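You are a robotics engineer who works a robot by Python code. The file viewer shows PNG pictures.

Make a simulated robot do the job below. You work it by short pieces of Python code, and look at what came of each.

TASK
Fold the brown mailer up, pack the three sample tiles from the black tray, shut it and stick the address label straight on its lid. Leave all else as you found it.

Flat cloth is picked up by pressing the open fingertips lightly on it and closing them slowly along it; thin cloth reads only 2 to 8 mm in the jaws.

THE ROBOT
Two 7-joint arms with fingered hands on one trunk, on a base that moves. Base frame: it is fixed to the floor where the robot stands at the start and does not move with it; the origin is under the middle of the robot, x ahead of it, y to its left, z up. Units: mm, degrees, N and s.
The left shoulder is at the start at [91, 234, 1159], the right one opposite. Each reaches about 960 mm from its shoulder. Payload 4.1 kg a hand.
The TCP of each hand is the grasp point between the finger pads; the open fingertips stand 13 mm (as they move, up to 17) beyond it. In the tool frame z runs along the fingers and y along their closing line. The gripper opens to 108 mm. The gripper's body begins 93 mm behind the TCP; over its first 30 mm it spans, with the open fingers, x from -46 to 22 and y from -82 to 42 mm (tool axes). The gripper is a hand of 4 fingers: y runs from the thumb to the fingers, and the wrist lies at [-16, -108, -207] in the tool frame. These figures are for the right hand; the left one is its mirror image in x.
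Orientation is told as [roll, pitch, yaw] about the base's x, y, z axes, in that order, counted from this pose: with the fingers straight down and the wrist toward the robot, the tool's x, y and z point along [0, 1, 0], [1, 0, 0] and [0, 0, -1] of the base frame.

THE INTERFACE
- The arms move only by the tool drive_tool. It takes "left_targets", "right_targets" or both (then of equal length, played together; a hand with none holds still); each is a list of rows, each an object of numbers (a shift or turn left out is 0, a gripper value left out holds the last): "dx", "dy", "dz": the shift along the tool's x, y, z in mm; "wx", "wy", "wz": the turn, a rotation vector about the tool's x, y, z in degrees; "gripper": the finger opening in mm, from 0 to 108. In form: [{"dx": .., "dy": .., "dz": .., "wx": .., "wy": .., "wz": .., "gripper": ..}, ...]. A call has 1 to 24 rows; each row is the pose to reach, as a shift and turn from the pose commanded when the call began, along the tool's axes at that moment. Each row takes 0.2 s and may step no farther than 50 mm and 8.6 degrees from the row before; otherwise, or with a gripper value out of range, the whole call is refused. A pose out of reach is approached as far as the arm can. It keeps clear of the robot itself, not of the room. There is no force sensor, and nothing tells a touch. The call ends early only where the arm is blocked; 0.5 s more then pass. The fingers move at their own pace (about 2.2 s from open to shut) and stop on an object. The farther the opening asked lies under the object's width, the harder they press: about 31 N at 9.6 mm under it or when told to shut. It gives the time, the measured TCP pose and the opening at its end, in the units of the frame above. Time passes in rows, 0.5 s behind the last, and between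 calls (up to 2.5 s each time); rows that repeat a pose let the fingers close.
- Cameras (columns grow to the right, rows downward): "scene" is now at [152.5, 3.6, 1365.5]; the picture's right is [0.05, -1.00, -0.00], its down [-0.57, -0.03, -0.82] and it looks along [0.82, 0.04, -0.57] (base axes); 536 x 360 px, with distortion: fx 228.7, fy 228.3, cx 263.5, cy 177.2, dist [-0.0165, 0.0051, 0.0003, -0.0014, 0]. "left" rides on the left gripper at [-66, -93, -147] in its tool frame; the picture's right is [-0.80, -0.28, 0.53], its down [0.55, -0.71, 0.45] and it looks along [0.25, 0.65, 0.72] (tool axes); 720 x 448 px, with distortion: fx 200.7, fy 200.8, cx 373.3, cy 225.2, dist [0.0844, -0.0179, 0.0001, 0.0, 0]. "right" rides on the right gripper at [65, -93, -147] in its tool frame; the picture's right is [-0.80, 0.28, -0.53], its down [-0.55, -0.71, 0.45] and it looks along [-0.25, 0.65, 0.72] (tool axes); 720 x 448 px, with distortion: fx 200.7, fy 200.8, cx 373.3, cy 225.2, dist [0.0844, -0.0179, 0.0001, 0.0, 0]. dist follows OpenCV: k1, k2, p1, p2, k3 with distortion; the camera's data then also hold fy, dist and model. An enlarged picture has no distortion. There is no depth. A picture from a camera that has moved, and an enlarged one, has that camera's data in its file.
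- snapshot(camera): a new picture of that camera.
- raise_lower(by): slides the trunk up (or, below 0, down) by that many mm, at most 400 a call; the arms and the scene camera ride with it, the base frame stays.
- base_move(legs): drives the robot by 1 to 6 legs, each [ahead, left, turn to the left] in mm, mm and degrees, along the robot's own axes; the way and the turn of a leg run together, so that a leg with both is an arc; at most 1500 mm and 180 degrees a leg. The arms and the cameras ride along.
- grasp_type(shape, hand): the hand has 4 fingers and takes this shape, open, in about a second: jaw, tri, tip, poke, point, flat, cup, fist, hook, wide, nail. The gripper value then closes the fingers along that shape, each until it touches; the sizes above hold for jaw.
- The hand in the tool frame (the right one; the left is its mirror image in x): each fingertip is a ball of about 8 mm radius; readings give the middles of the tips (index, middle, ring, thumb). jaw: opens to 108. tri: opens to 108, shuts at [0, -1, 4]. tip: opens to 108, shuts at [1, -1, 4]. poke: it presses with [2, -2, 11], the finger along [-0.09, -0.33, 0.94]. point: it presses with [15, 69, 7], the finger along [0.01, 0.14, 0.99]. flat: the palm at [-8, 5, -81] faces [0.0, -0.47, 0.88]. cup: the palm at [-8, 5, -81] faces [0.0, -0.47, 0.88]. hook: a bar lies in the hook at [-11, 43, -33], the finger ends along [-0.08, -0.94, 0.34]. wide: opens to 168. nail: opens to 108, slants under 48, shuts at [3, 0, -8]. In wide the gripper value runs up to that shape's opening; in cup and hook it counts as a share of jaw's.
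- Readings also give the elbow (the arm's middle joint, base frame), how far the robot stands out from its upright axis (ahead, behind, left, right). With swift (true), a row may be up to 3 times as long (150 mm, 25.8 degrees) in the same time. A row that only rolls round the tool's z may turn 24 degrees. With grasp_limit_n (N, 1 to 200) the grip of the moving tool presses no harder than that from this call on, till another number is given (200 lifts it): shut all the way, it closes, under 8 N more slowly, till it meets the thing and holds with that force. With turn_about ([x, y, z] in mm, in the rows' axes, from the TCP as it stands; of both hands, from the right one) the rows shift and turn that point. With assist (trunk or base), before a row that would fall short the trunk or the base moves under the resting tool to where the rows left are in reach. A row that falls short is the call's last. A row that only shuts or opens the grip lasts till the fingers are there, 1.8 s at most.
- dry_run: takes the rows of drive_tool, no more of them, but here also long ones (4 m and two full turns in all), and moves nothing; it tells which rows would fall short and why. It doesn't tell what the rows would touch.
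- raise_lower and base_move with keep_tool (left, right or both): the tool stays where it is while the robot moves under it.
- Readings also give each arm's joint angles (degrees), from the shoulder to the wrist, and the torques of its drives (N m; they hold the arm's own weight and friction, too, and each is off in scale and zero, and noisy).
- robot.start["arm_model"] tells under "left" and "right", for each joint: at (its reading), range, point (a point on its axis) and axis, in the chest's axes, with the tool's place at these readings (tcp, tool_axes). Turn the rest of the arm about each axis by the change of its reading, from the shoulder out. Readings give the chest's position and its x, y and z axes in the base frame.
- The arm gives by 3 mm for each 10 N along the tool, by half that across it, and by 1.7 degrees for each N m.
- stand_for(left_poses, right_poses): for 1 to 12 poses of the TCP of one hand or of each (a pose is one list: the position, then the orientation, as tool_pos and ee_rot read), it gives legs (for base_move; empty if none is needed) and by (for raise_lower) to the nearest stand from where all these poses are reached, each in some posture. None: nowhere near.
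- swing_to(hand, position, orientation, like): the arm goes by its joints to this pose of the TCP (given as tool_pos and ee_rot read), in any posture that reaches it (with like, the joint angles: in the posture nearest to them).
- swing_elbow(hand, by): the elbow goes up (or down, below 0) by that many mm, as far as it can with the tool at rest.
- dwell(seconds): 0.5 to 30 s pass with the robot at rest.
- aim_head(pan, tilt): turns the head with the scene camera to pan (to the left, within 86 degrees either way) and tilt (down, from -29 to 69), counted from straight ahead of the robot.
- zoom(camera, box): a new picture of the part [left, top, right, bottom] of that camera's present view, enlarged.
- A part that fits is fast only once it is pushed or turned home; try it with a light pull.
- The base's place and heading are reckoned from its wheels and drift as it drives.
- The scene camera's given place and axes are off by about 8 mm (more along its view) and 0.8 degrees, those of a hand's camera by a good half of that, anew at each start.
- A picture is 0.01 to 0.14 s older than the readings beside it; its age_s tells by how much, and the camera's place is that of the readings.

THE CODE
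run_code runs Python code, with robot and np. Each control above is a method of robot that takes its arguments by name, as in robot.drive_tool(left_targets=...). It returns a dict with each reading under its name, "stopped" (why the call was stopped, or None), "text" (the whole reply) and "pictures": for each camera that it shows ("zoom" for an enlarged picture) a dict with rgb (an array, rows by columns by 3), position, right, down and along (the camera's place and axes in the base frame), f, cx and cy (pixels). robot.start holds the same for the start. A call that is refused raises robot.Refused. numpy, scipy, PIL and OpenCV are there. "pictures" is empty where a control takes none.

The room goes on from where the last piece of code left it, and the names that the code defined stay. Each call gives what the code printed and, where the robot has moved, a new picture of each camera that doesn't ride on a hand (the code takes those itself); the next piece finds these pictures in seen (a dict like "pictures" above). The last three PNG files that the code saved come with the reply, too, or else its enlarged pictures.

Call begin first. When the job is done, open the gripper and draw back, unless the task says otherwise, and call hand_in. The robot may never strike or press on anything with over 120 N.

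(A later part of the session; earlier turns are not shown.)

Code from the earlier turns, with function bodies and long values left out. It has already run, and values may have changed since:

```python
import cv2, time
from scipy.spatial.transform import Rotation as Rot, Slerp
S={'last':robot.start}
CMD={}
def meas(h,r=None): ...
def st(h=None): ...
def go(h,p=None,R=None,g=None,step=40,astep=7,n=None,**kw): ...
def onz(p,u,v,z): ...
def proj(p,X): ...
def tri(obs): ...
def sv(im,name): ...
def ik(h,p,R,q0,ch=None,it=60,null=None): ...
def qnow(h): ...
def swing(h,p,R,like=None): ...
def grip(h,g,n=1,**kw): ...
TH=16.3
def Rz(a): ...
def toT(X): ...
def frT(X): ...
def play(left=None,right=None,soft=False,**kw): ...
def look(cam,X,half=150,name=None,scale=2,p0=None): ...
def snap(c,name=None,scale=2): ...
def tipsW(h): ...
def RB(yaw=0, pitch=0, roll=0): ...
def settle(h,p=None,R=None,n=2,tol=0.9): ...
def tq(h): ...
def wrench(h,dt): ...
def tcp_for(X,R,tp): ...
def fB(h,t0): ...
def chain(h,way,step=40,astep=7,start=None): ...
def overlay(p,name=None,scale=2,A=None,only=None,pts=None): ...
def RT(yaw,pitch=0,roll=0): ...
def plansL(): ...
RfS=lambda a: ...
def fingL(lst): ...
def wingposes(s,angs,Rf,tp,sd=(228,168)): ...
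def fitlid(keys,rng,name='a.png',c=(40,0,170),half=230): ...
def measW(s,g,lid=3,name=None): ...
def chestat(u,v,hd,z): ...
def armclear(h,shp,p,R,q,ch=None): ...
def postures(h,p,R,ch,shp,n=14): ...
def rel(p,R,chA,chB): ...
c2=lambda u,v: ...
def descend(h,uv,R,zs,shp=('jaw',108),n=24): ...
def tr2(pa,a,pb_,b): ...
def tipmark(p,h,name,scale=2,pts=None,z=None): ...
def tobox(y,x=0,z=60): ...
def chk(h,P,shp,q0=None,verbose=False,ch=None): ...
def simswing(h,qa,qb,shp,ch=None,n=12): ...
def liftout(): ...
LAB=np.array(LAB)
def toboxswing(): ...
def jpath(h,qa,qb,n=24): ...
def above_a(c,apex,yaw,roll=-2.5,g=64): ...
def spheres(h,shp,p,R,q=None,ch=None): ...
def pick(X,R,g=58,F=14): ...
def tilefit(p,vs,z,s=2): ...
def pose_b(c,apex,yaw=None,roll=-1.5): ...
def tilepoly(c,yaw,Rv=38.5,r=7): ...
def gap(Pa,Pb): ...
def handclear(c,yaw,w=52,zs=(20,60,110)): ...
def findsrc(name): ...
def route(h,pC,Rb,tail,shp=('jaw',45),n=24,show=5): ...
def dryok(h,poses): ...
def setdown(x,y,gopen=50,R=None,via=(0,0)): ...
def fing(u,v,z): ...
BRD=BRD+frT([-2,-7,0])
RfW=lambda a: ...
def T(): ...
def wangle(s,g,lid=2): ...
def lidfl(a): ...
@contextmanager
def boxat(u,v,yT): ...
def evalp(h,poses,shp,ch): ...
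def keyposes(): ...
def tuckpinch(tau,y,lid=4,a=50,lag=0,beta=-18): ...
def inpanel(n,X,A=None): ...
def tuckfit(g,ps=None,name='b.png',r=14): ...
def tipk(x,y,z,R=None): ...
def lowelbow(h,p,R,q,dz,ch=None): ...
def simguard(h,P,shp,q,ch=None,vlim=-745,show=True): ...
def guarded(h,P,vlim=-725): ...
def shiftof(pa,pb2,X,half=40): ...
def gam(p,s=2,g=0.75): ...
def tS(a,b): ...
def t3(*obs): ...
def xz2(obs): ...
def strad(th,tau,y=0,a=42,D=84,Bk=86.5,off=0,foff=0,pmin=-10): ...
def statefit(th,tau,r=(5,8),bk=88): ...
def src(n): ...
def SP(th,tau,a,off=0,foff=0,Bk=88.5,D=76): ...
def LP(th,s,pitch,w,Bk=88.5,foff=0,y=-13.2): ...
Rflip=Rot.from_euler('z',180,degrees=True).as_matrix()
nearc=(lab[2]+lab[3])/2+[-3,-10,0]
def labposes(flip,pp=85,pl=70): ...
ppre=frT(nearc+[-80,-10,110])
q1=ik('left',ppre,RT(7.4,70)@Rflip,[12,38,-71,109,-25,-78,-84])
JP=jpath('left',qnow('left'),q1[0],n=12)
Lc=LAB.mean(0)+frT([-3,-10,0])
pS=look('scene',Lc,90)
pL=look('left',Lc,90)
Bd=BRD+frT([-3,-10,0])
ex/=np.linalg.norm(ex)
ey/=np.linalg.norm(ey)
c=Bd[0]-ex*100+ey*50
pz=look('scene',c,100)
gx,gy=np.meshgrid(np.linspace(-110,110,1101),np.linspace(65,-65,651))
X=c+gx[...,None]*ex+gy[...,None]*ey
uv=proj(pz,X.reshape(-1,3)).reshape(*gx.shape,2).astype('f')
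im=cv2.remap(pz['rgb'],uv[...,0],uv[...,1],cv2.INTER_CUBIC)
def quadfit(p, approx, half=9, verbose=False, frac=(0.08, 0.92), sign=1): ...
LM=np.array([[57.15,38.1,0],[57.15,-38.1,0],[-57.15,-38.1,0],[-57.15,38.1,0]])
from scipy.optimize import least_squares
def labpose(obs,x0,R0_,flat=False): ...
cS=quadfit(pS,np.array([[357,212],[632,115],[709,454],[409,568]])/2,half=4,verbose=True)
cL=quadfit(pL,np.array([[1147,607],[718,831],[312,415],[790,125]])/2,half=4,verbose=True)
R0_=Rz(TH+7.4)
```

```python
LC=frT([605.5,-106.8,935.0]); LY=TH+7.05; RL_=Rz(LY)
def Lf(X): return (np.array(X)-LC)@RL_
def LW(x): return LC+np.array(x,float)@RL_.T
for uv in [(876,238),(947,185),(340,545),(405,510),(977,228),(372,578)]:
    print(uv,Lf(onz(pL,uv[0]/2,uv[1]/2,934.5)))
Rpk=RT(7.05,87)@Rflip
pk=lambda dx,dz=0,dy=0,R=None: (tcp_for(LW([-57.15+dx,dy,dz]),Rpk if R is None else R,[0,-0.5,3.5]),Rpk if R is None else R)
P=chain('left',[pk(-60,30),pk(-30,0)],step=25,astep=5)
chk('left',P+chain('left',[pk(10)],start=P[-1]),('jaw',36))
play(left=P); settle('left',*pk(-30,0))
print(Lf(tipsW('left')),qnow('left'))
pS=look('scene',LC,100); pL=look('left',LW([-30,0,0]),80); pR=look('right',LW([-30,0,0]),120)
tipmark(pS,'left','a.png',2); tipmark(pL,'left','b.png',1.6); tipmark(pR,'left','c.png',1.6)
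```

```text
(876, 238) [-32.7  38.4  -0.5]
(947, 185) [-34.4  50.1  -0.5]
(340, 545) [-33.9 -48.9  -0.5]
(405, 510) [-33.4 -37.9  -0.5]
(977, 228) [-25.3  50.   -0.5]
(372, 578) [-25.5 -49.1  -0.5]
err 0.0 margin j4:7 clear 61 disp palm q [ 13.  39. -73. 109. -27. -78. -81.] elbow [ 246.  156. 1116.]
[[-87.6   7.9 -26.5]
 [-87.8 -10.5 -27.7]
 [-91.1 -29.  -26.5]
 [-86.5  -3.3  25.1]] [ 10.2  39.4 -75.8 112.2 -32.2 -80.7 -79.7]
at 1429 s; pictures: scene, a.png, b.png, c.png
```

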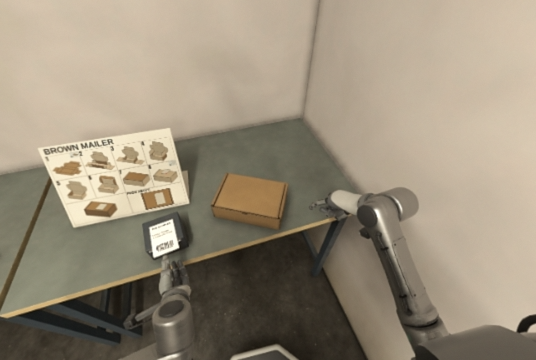

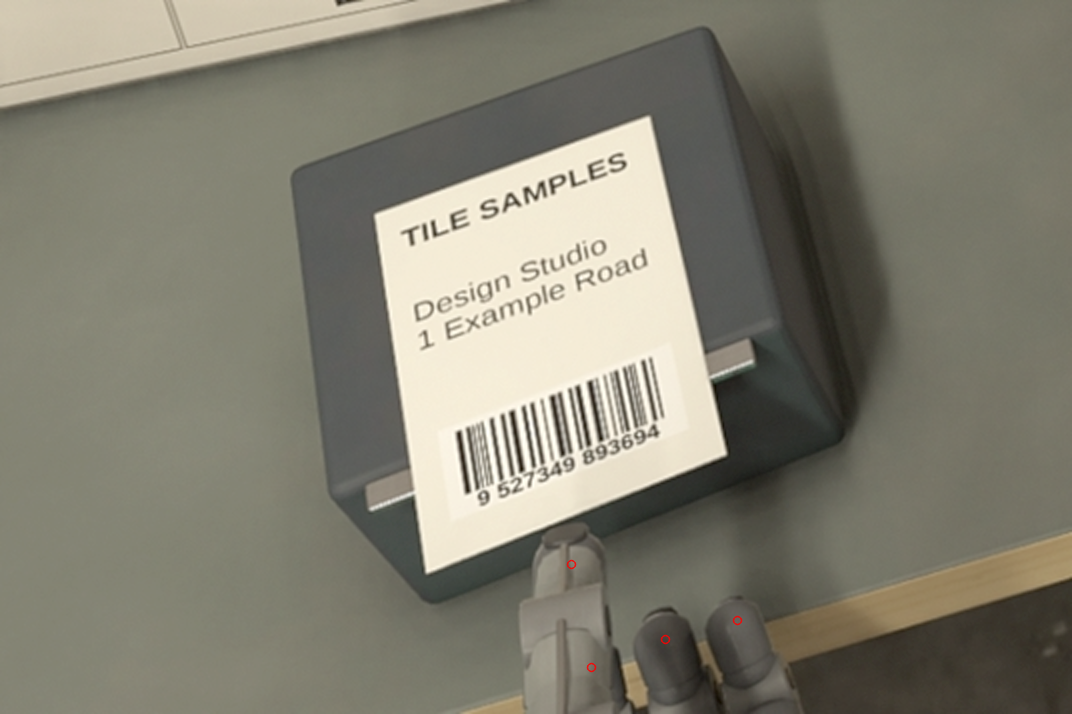

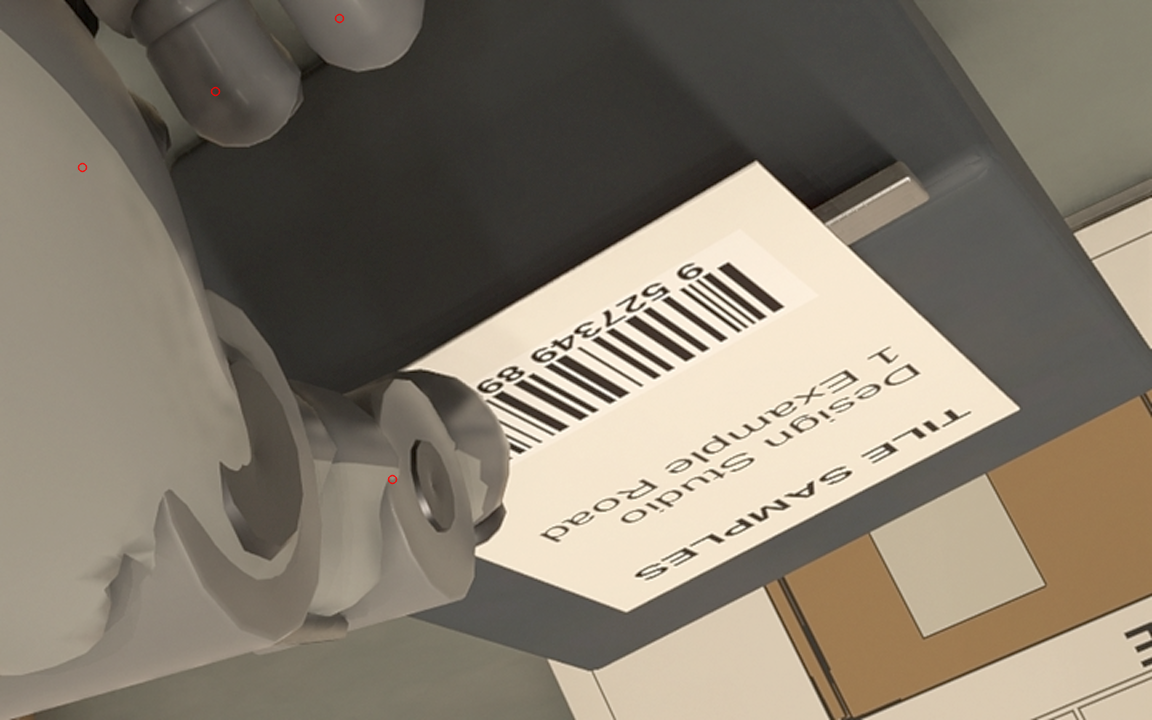

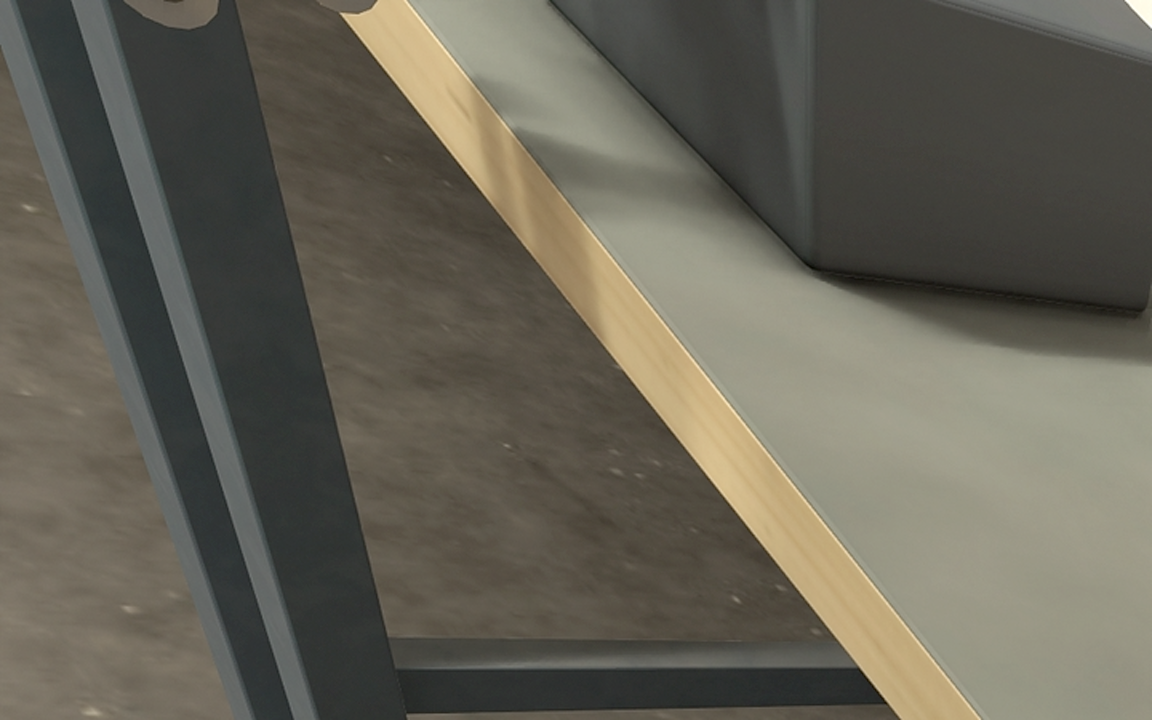

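```python
P=chain('right',[(CMD['right'][0]+[0,0,25],RB(70,30))],step=30,astep=5)
simguard('right',P,'point',qnow('right'),vlim=-725,show=False)
guarded('right',P)
grip('left',0,n=4)
print(S['last']['left_width'],np.array(S['last']['left_fingertips']),Lf(tipsW('left')))
pS=look('scene',LC,100); pL=look('left',LW([-50,0,0]),80); pR=look('right',LW([-30,0,0]),120)
tipmark(pS,'left','a.png',2); tipmark(pL,'left','b.png',1.6); tipmark(pR,'left','c.png',1.6,pts=LW(LM))
grip('left',24,n=3)
print(S['last']['left_width'],np.array(S['last']['left_fingertips']),Lf(tipsW('left')))
```

```text
margin 18 clear 47 wallR wrist drops 0
[-11.  22.  13. 121.  74. -65. -49.] [  15. -666. 1068.]
0.1 [[-9.8  6.1  4.8]
 [11.1 -6.  -0.5]
 [27.1  3.2  0.4]
 [-3.   1.2  1.6]] [[-86.4   9.1  -8.2]
 [-91.2 -11.8   4.1]
 [-90.9 -27.7  -5.2]
 [-89.4   2.3  -3.2]]
23.5 [[ -9.2  18.9   4. ]
 [  9.7  19.3   5.3]
 [ 27.2  19.9   0.2]
 [  0.4 -21.7   3.4]] [[-87.7   8.6 -20.9]
 [-86.6 -10.3 -21.4]
 [-91.9 -27.8 -21.8]
 [-86.5  -1.1  19.6]]
at 1439 s; pictures: scene, a.png, b.png, c.png
```

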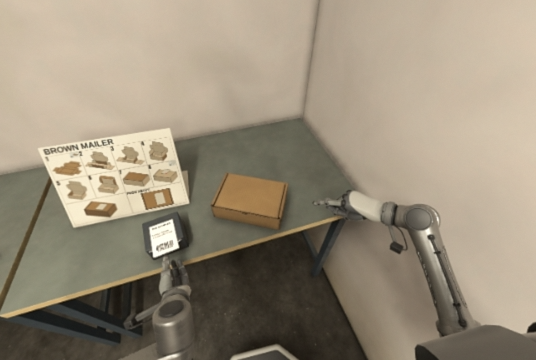

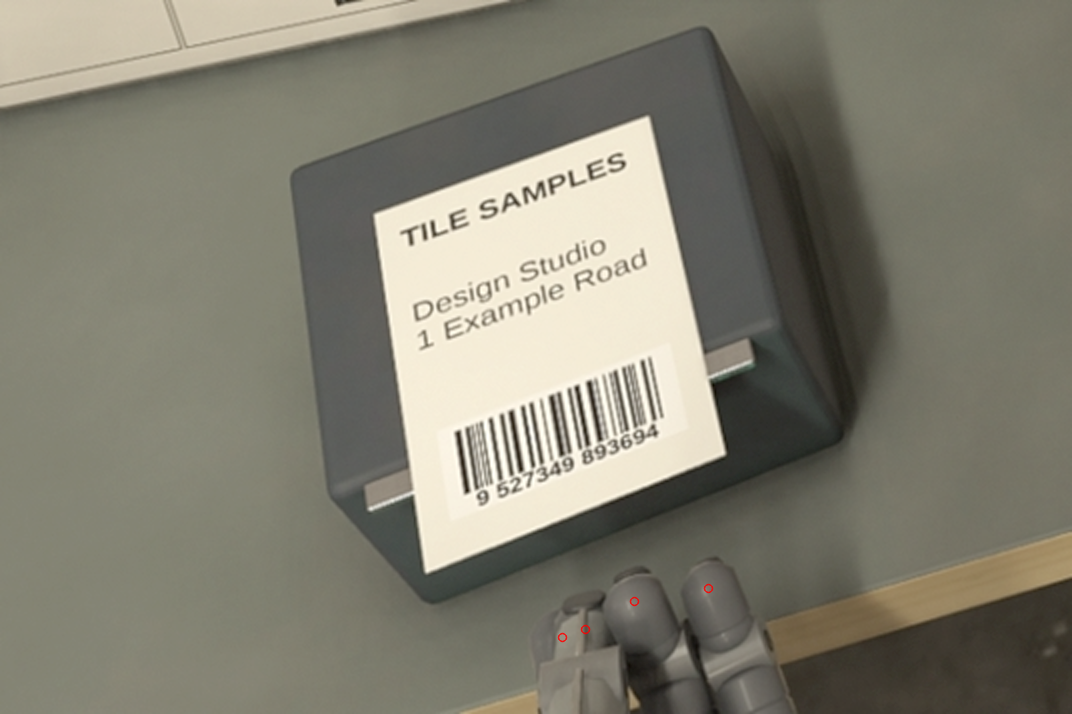

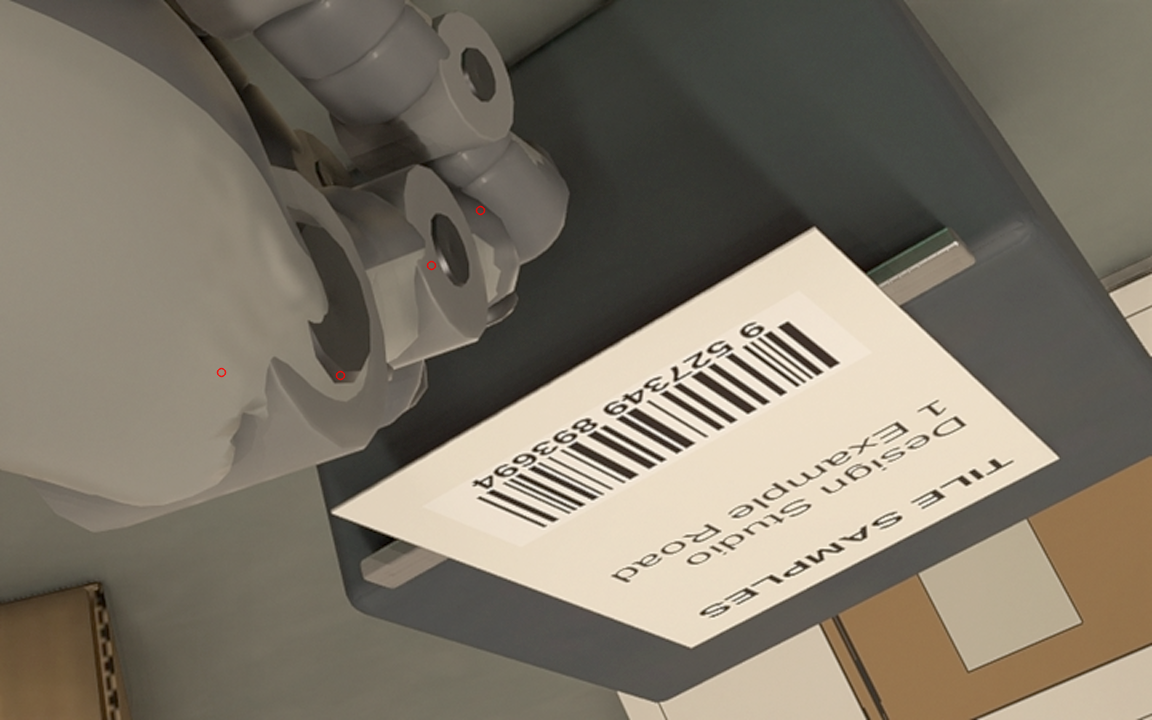

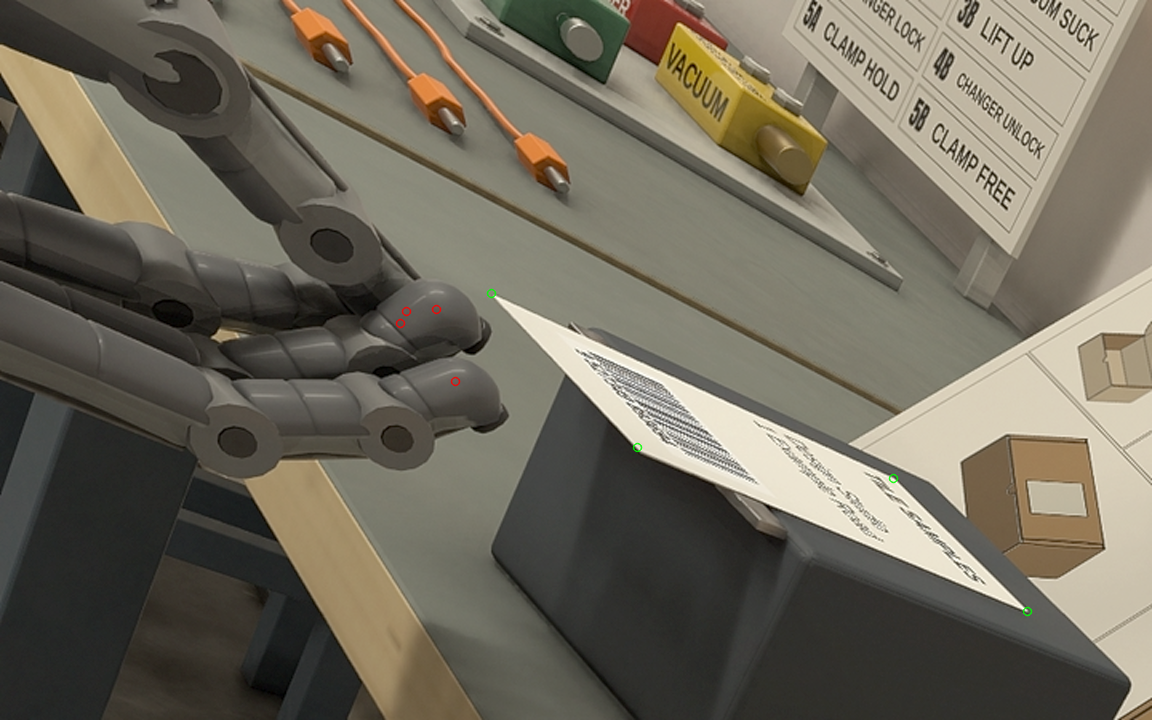

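```python
play(left=chain('left',[pk(-10,1.2),pk(9,1.2)],step=12))
settle('left',*pk(9,1.2))
print(Lf(tipsW('left')))
pS=look('scene',LC,100); pL=look('left',LW([-40,0,0]),80); pR=look('right',LW([-30,0,0]),90)
tipmark(pS,'left','a.png',2); tipmark(pL,'left','b.png',1.6); tipmark(pR,'left','c.png',1.6,pts=LW(LM))
```

```text
[[-49.3   9.1 -20. ]
 [-48.   -9.8 -20.4]
 [-53.  -27.3 -20.7]
 [-47.8  -0.3  20.6]]
at 1441 s; pictures: scene, a.png, b.png, c.png
```

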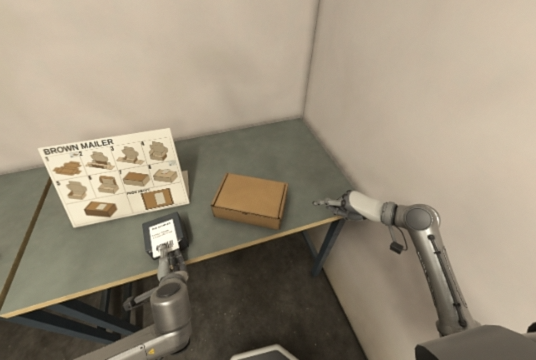

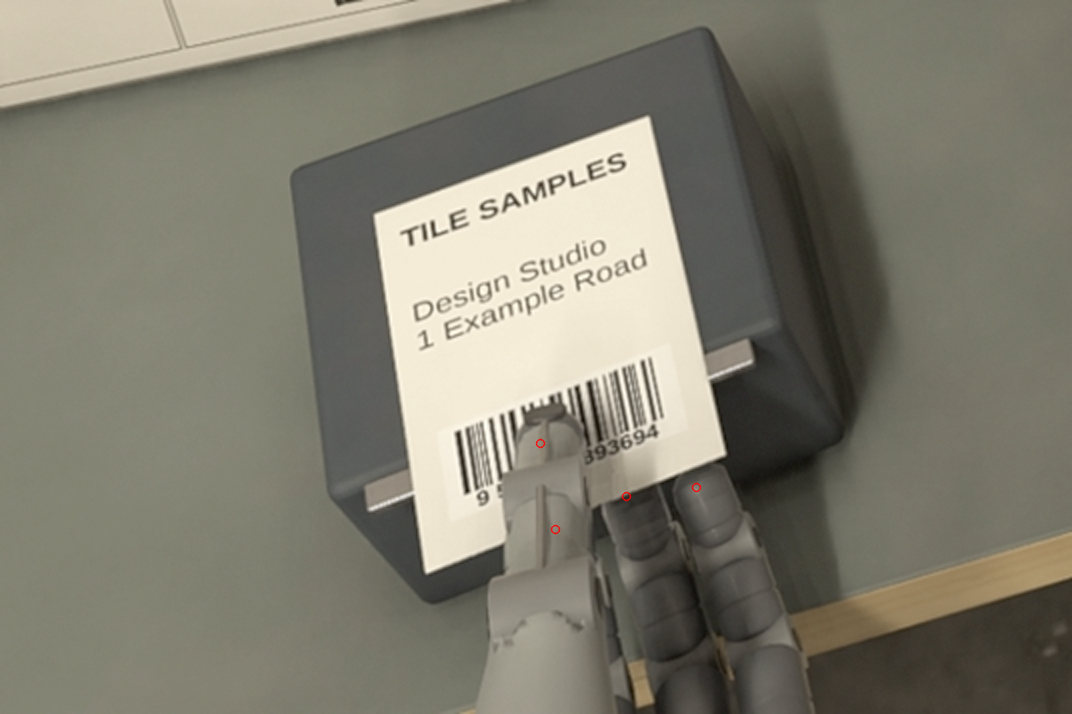

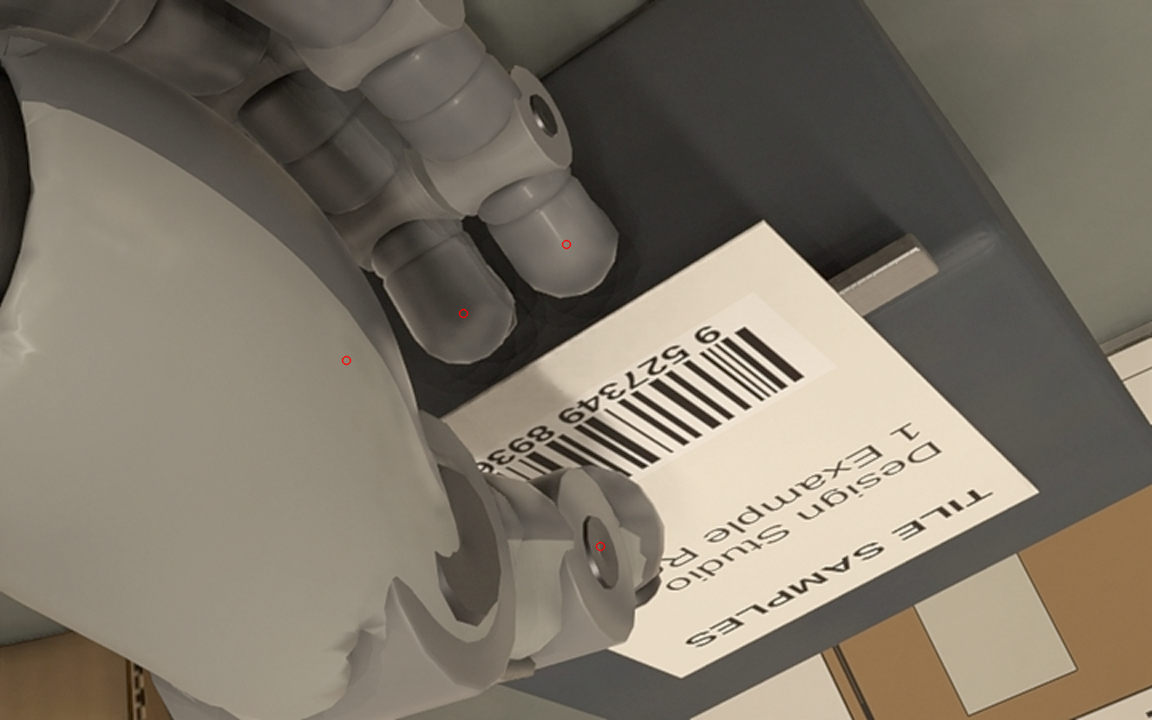

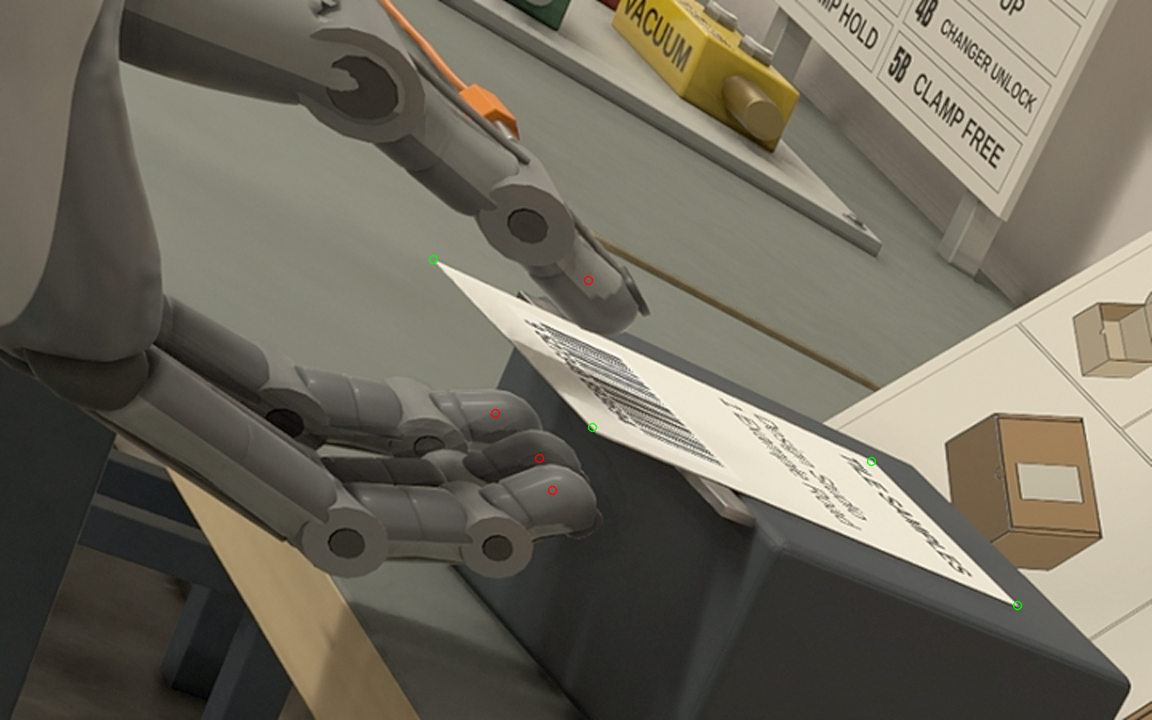

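```python
go('left',*pk(10,1.0))
grip('left',10,n=2,grasp_limit_n=10)
print(S['last']['left_width'],Lf(tipsW('left')))
grip('left',5,n=2)
print(S['last']['left_width'],Lf(tipsW('left')))
pL=look('left',LW([-40,0,0]),80); pR=look('right',LW([-30,0,0]),90)
tipmark(pL,'left','b.png',1.6,pts=LW(LM)); tipmark(pR,'left','c.png',1.6,pts=LW(LM))
```

```text
10.2 [[-46.1   8.4 -12.9]
 [-46.2 -10.7 -13.3]
 [-49.9 -27.4 -13.1]
 [-46.   -0.7  12.8]]
5.4 [[-46.2   7.2 -11.4]
 [-46.1 -10.3 -11.7]
 [-49.6 -27.4 -11.4]
 [-46.5  -0.2   9.8]]
at 1444 s; pictures: scene, b.png, c.png
```

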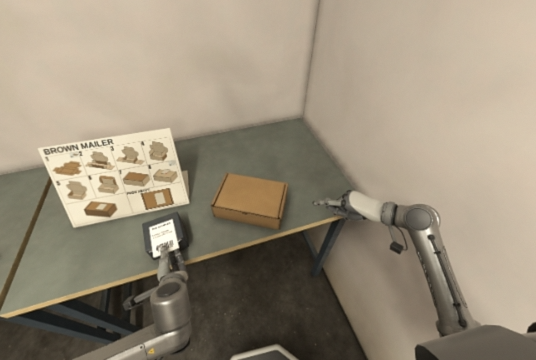

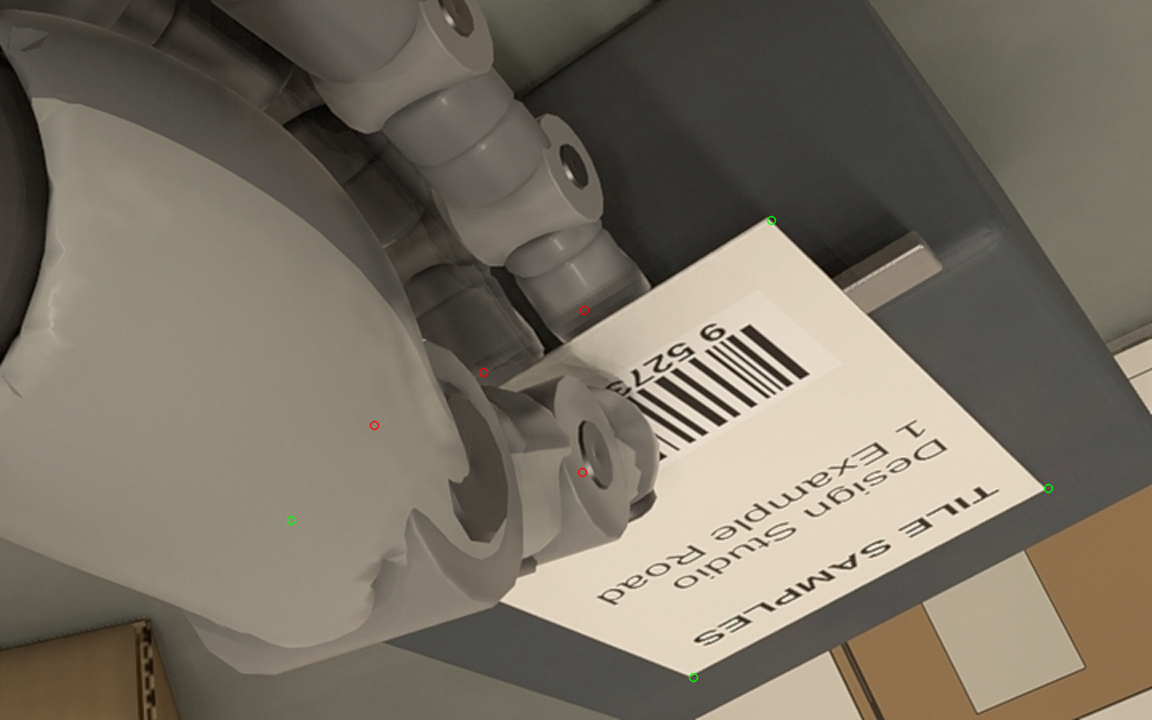

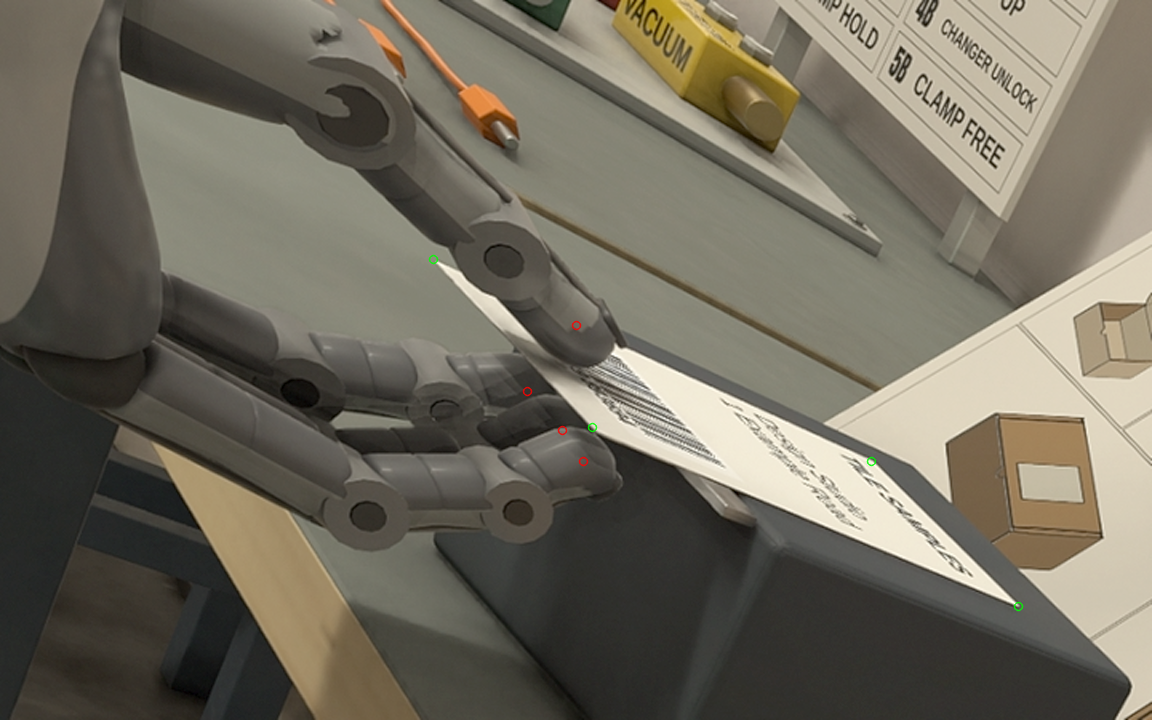

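```python
go('left',*pk(10,1.5))
S['tl0']=tq('left')
grip('left',0,n=3,grasp_limit_n=10)
print(S['last']['left_width'],Lf(tipsW('left')),fB('left',S['tl0']))
pS=look('scene',LC,100); pL=look('left',LW([-40,0,0]),80); pR=look('right',LW([-30,0,0]),90)
tipmark(pS,'left','a.png',2,pts=LW(LM)); tipmark(pL,'left','b.png',1.6,pts=LW(LM)); tipmark(pR,'left','c.png',1.6,pts=LW(LM))
```

```text
0.0 [[-45.9   7.5  -5.6]
 [-46.5  -9.1  -5.6]
 [-49.2 -28.2  -5.4]
 [-46.    0.7   5.7]] [ 0.5  0.7 -0.6]
at 1446 s; pictures: scene, a.png, b.png, c.png
```

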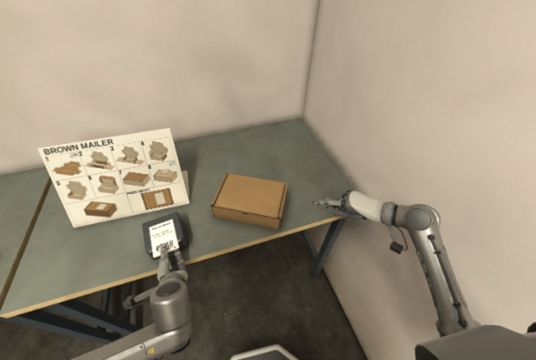

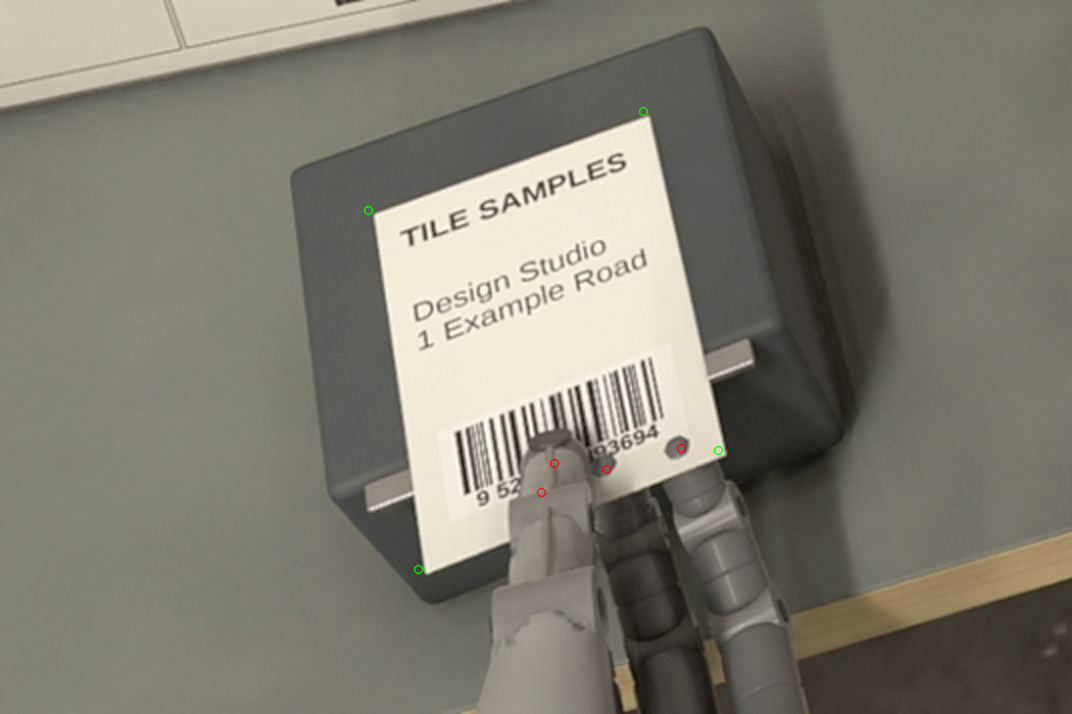

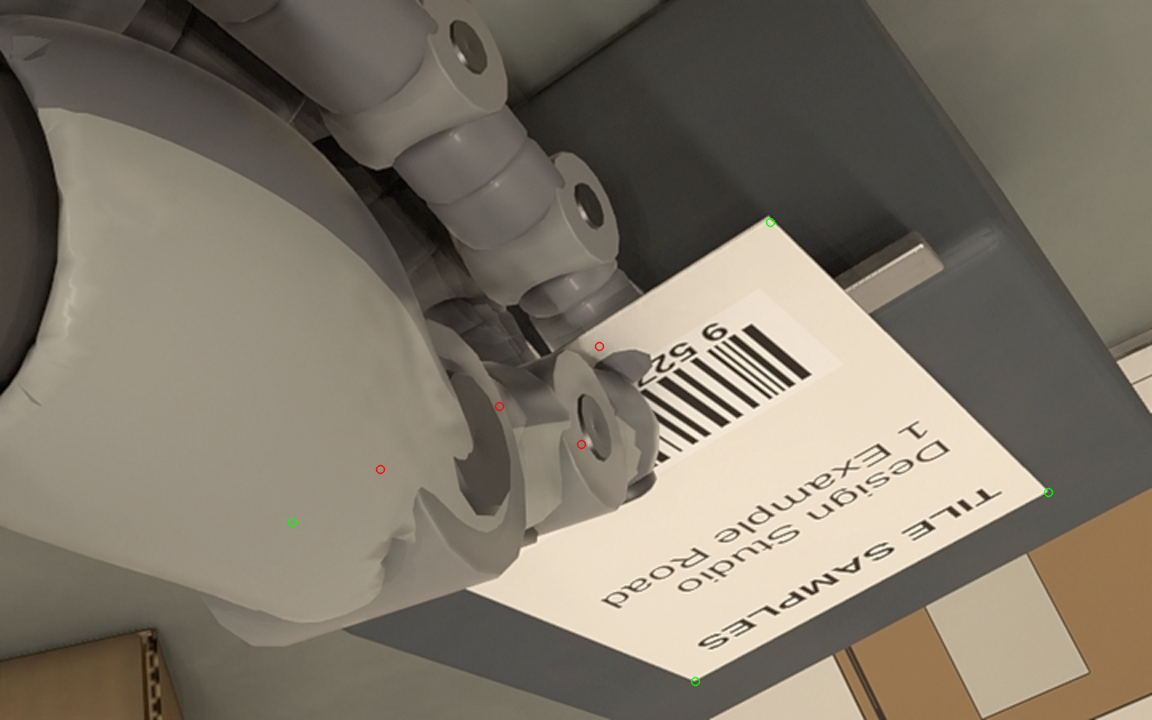

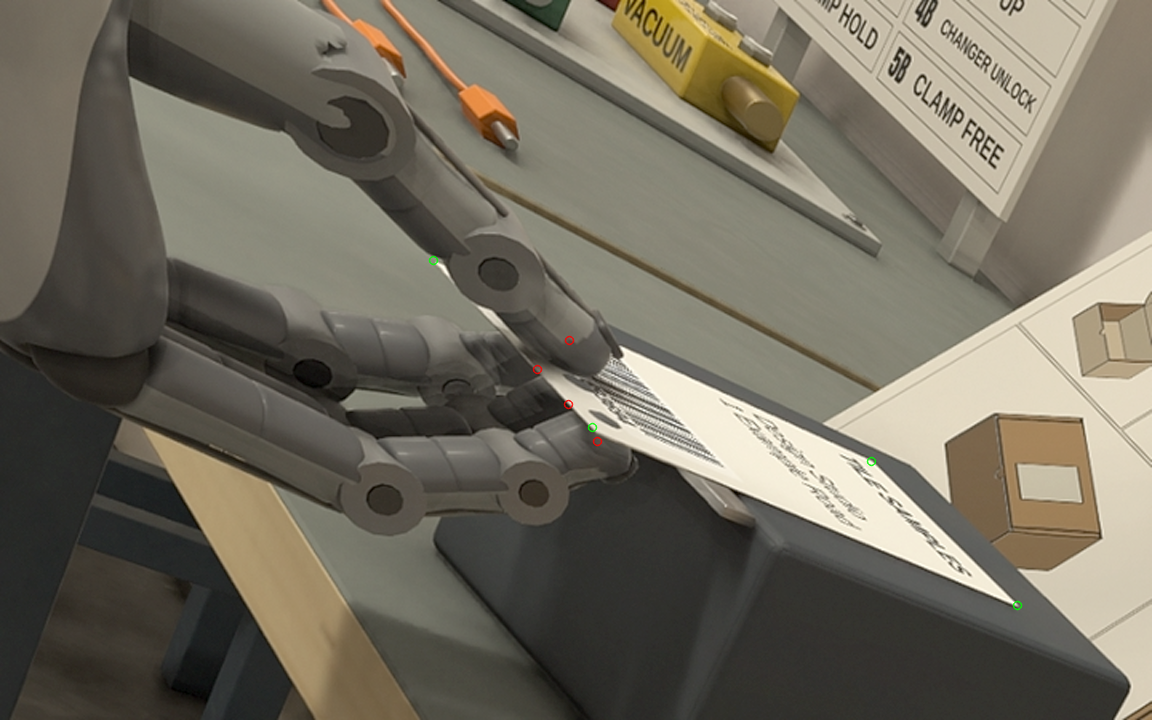

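```python
t0=tq('left')
for dx,dz in [(8,2),(6,2.5),(3,3.5),(0,4.5)]:
    go('left',*pk(dx,dz)); print(Lf(tipsW('left'))[3],wrench('left',tq('left')-t0)@RL_,S['last']['left_width'])
pS=look('scene',LC,100); pL=look('left',LW([-40,0,0]),80); pR=look('right',LW([-30,0,0]),90)
tipmark(pS,'left','a.png',2,pts=LW(LM)); tipmark(pL,'left','b.png',1.6,pts=LW(LM)); tipmark(pR,'left','c.png',1.6,pts=LW(LM))
```

```text
[-47.9   0.3   6.1] [0.5 0.4 0.8] 0.0
[-50.9   1.7   6.8] [ 2.6 -0.7 -0.8] 0.0
[-52.6   1.3   6.9] [ 1.1 -1.1 -0.7] 0.0
[-56.8   1.1   7.8] [ 1.8 -0.2 -0.3] 0.0
at 1449 s; pictures: scene, a.png, b.png, c.png
```

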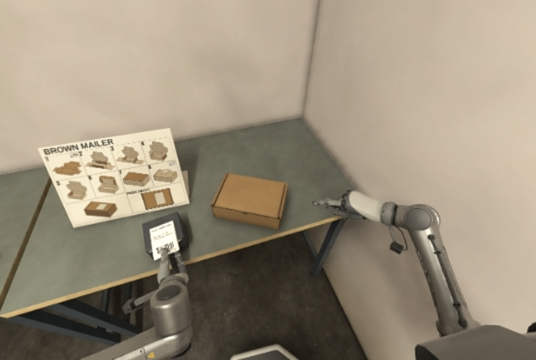

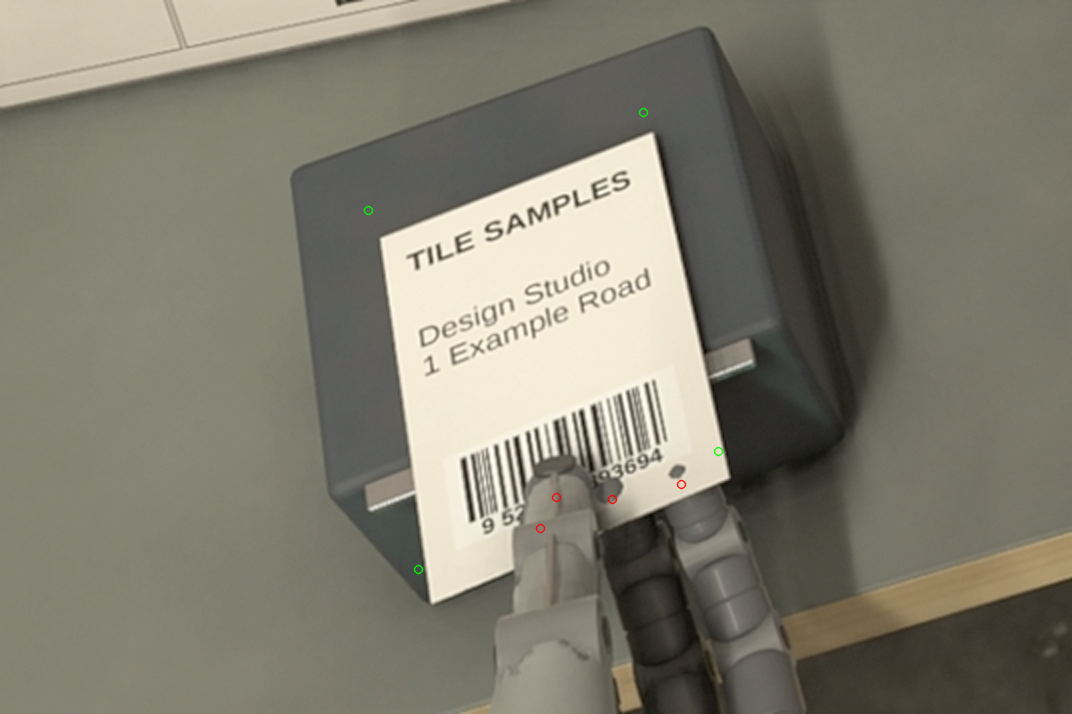

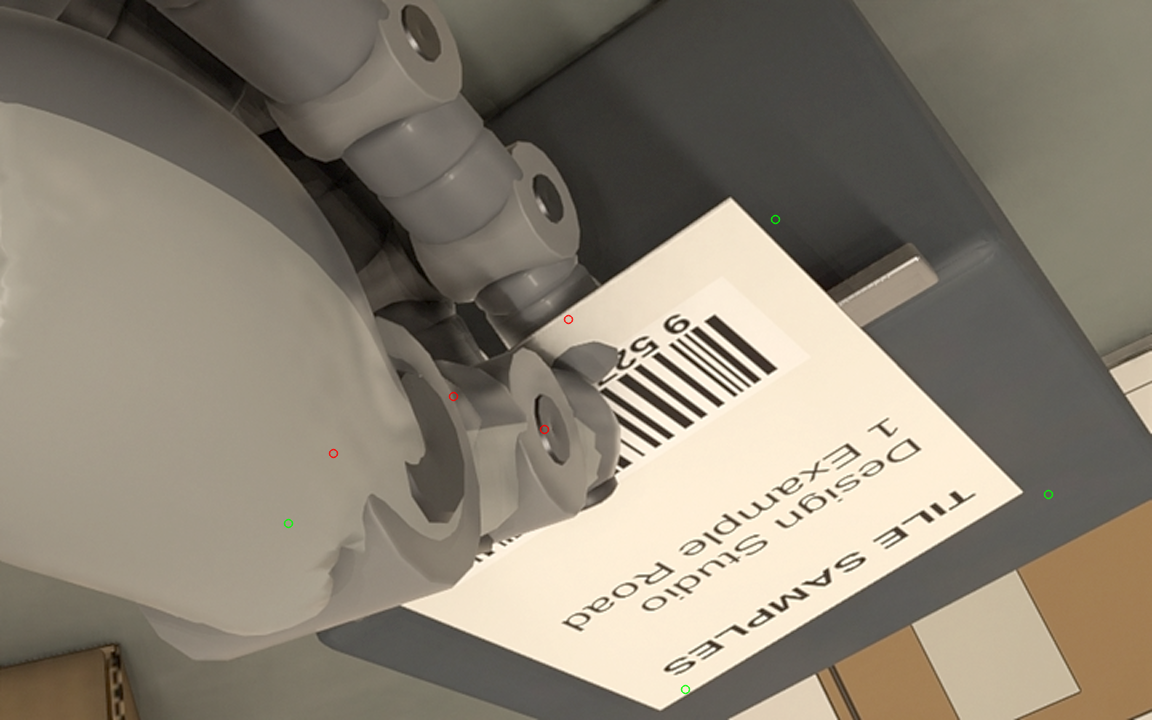

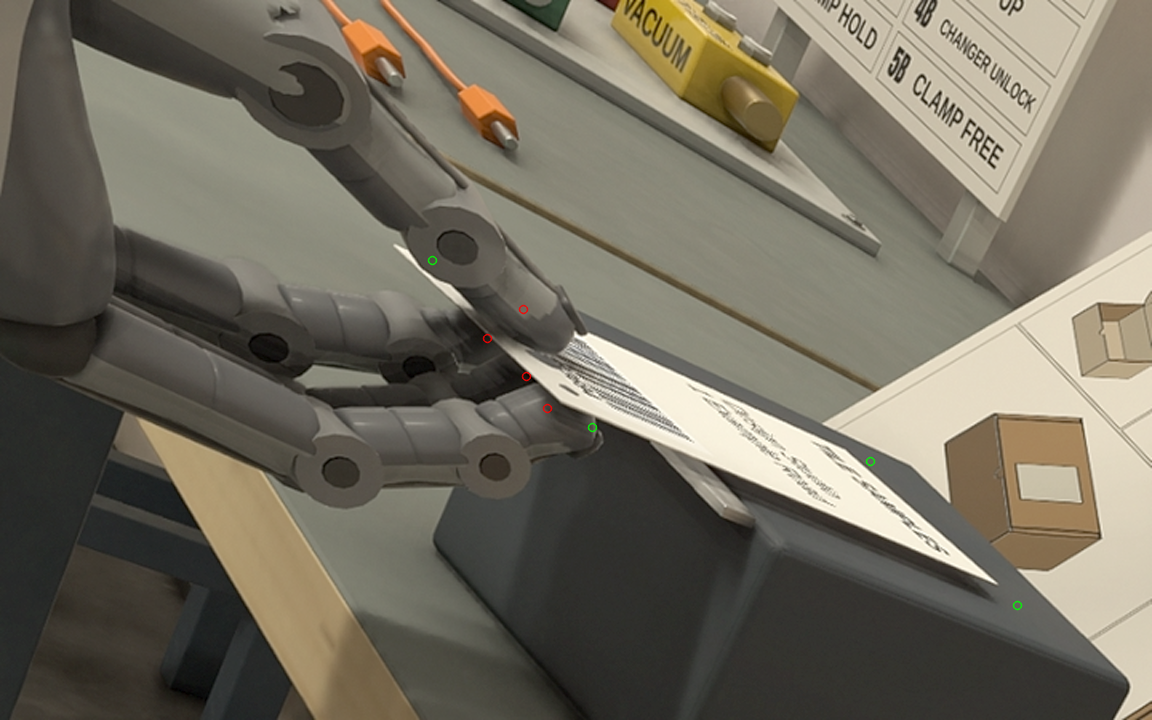

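```python
play(left=chain('left',[pk(-3,20),pk(-5,55)],step=8))
def labnow(verbose=True,show=False,cams=('scene','left')):
    t,R=meas('left'); c=t+R@LT[0]; Rl=R@LT[1]; obs=[]
    for cam in cams:
        p=look(cam,c,85); 
        obs.append(p)
    return c,Rl,obs
t,R=pk(10,1.5); LT=[R.T@(LC-t),R.T@RL_]; print(LT)
c,Rl,obs=labnow(cams=('scene','left','right'))
for p,n in zip(obs,'abc'): overlay(p,n+'.png',2 if n=='a' else 1.6,only=[],pts=c+LM@Rl.T)
```

```text
[array([-0. , -1.5, 50.7]), array([[ 0. , -1. ,  0. ],
       [-0.1, -0. , -1. ],
       [ 1. ,  0. , -0.1]])]
at 1451 s; pictures: scene, a.png, b.png, c.png
```

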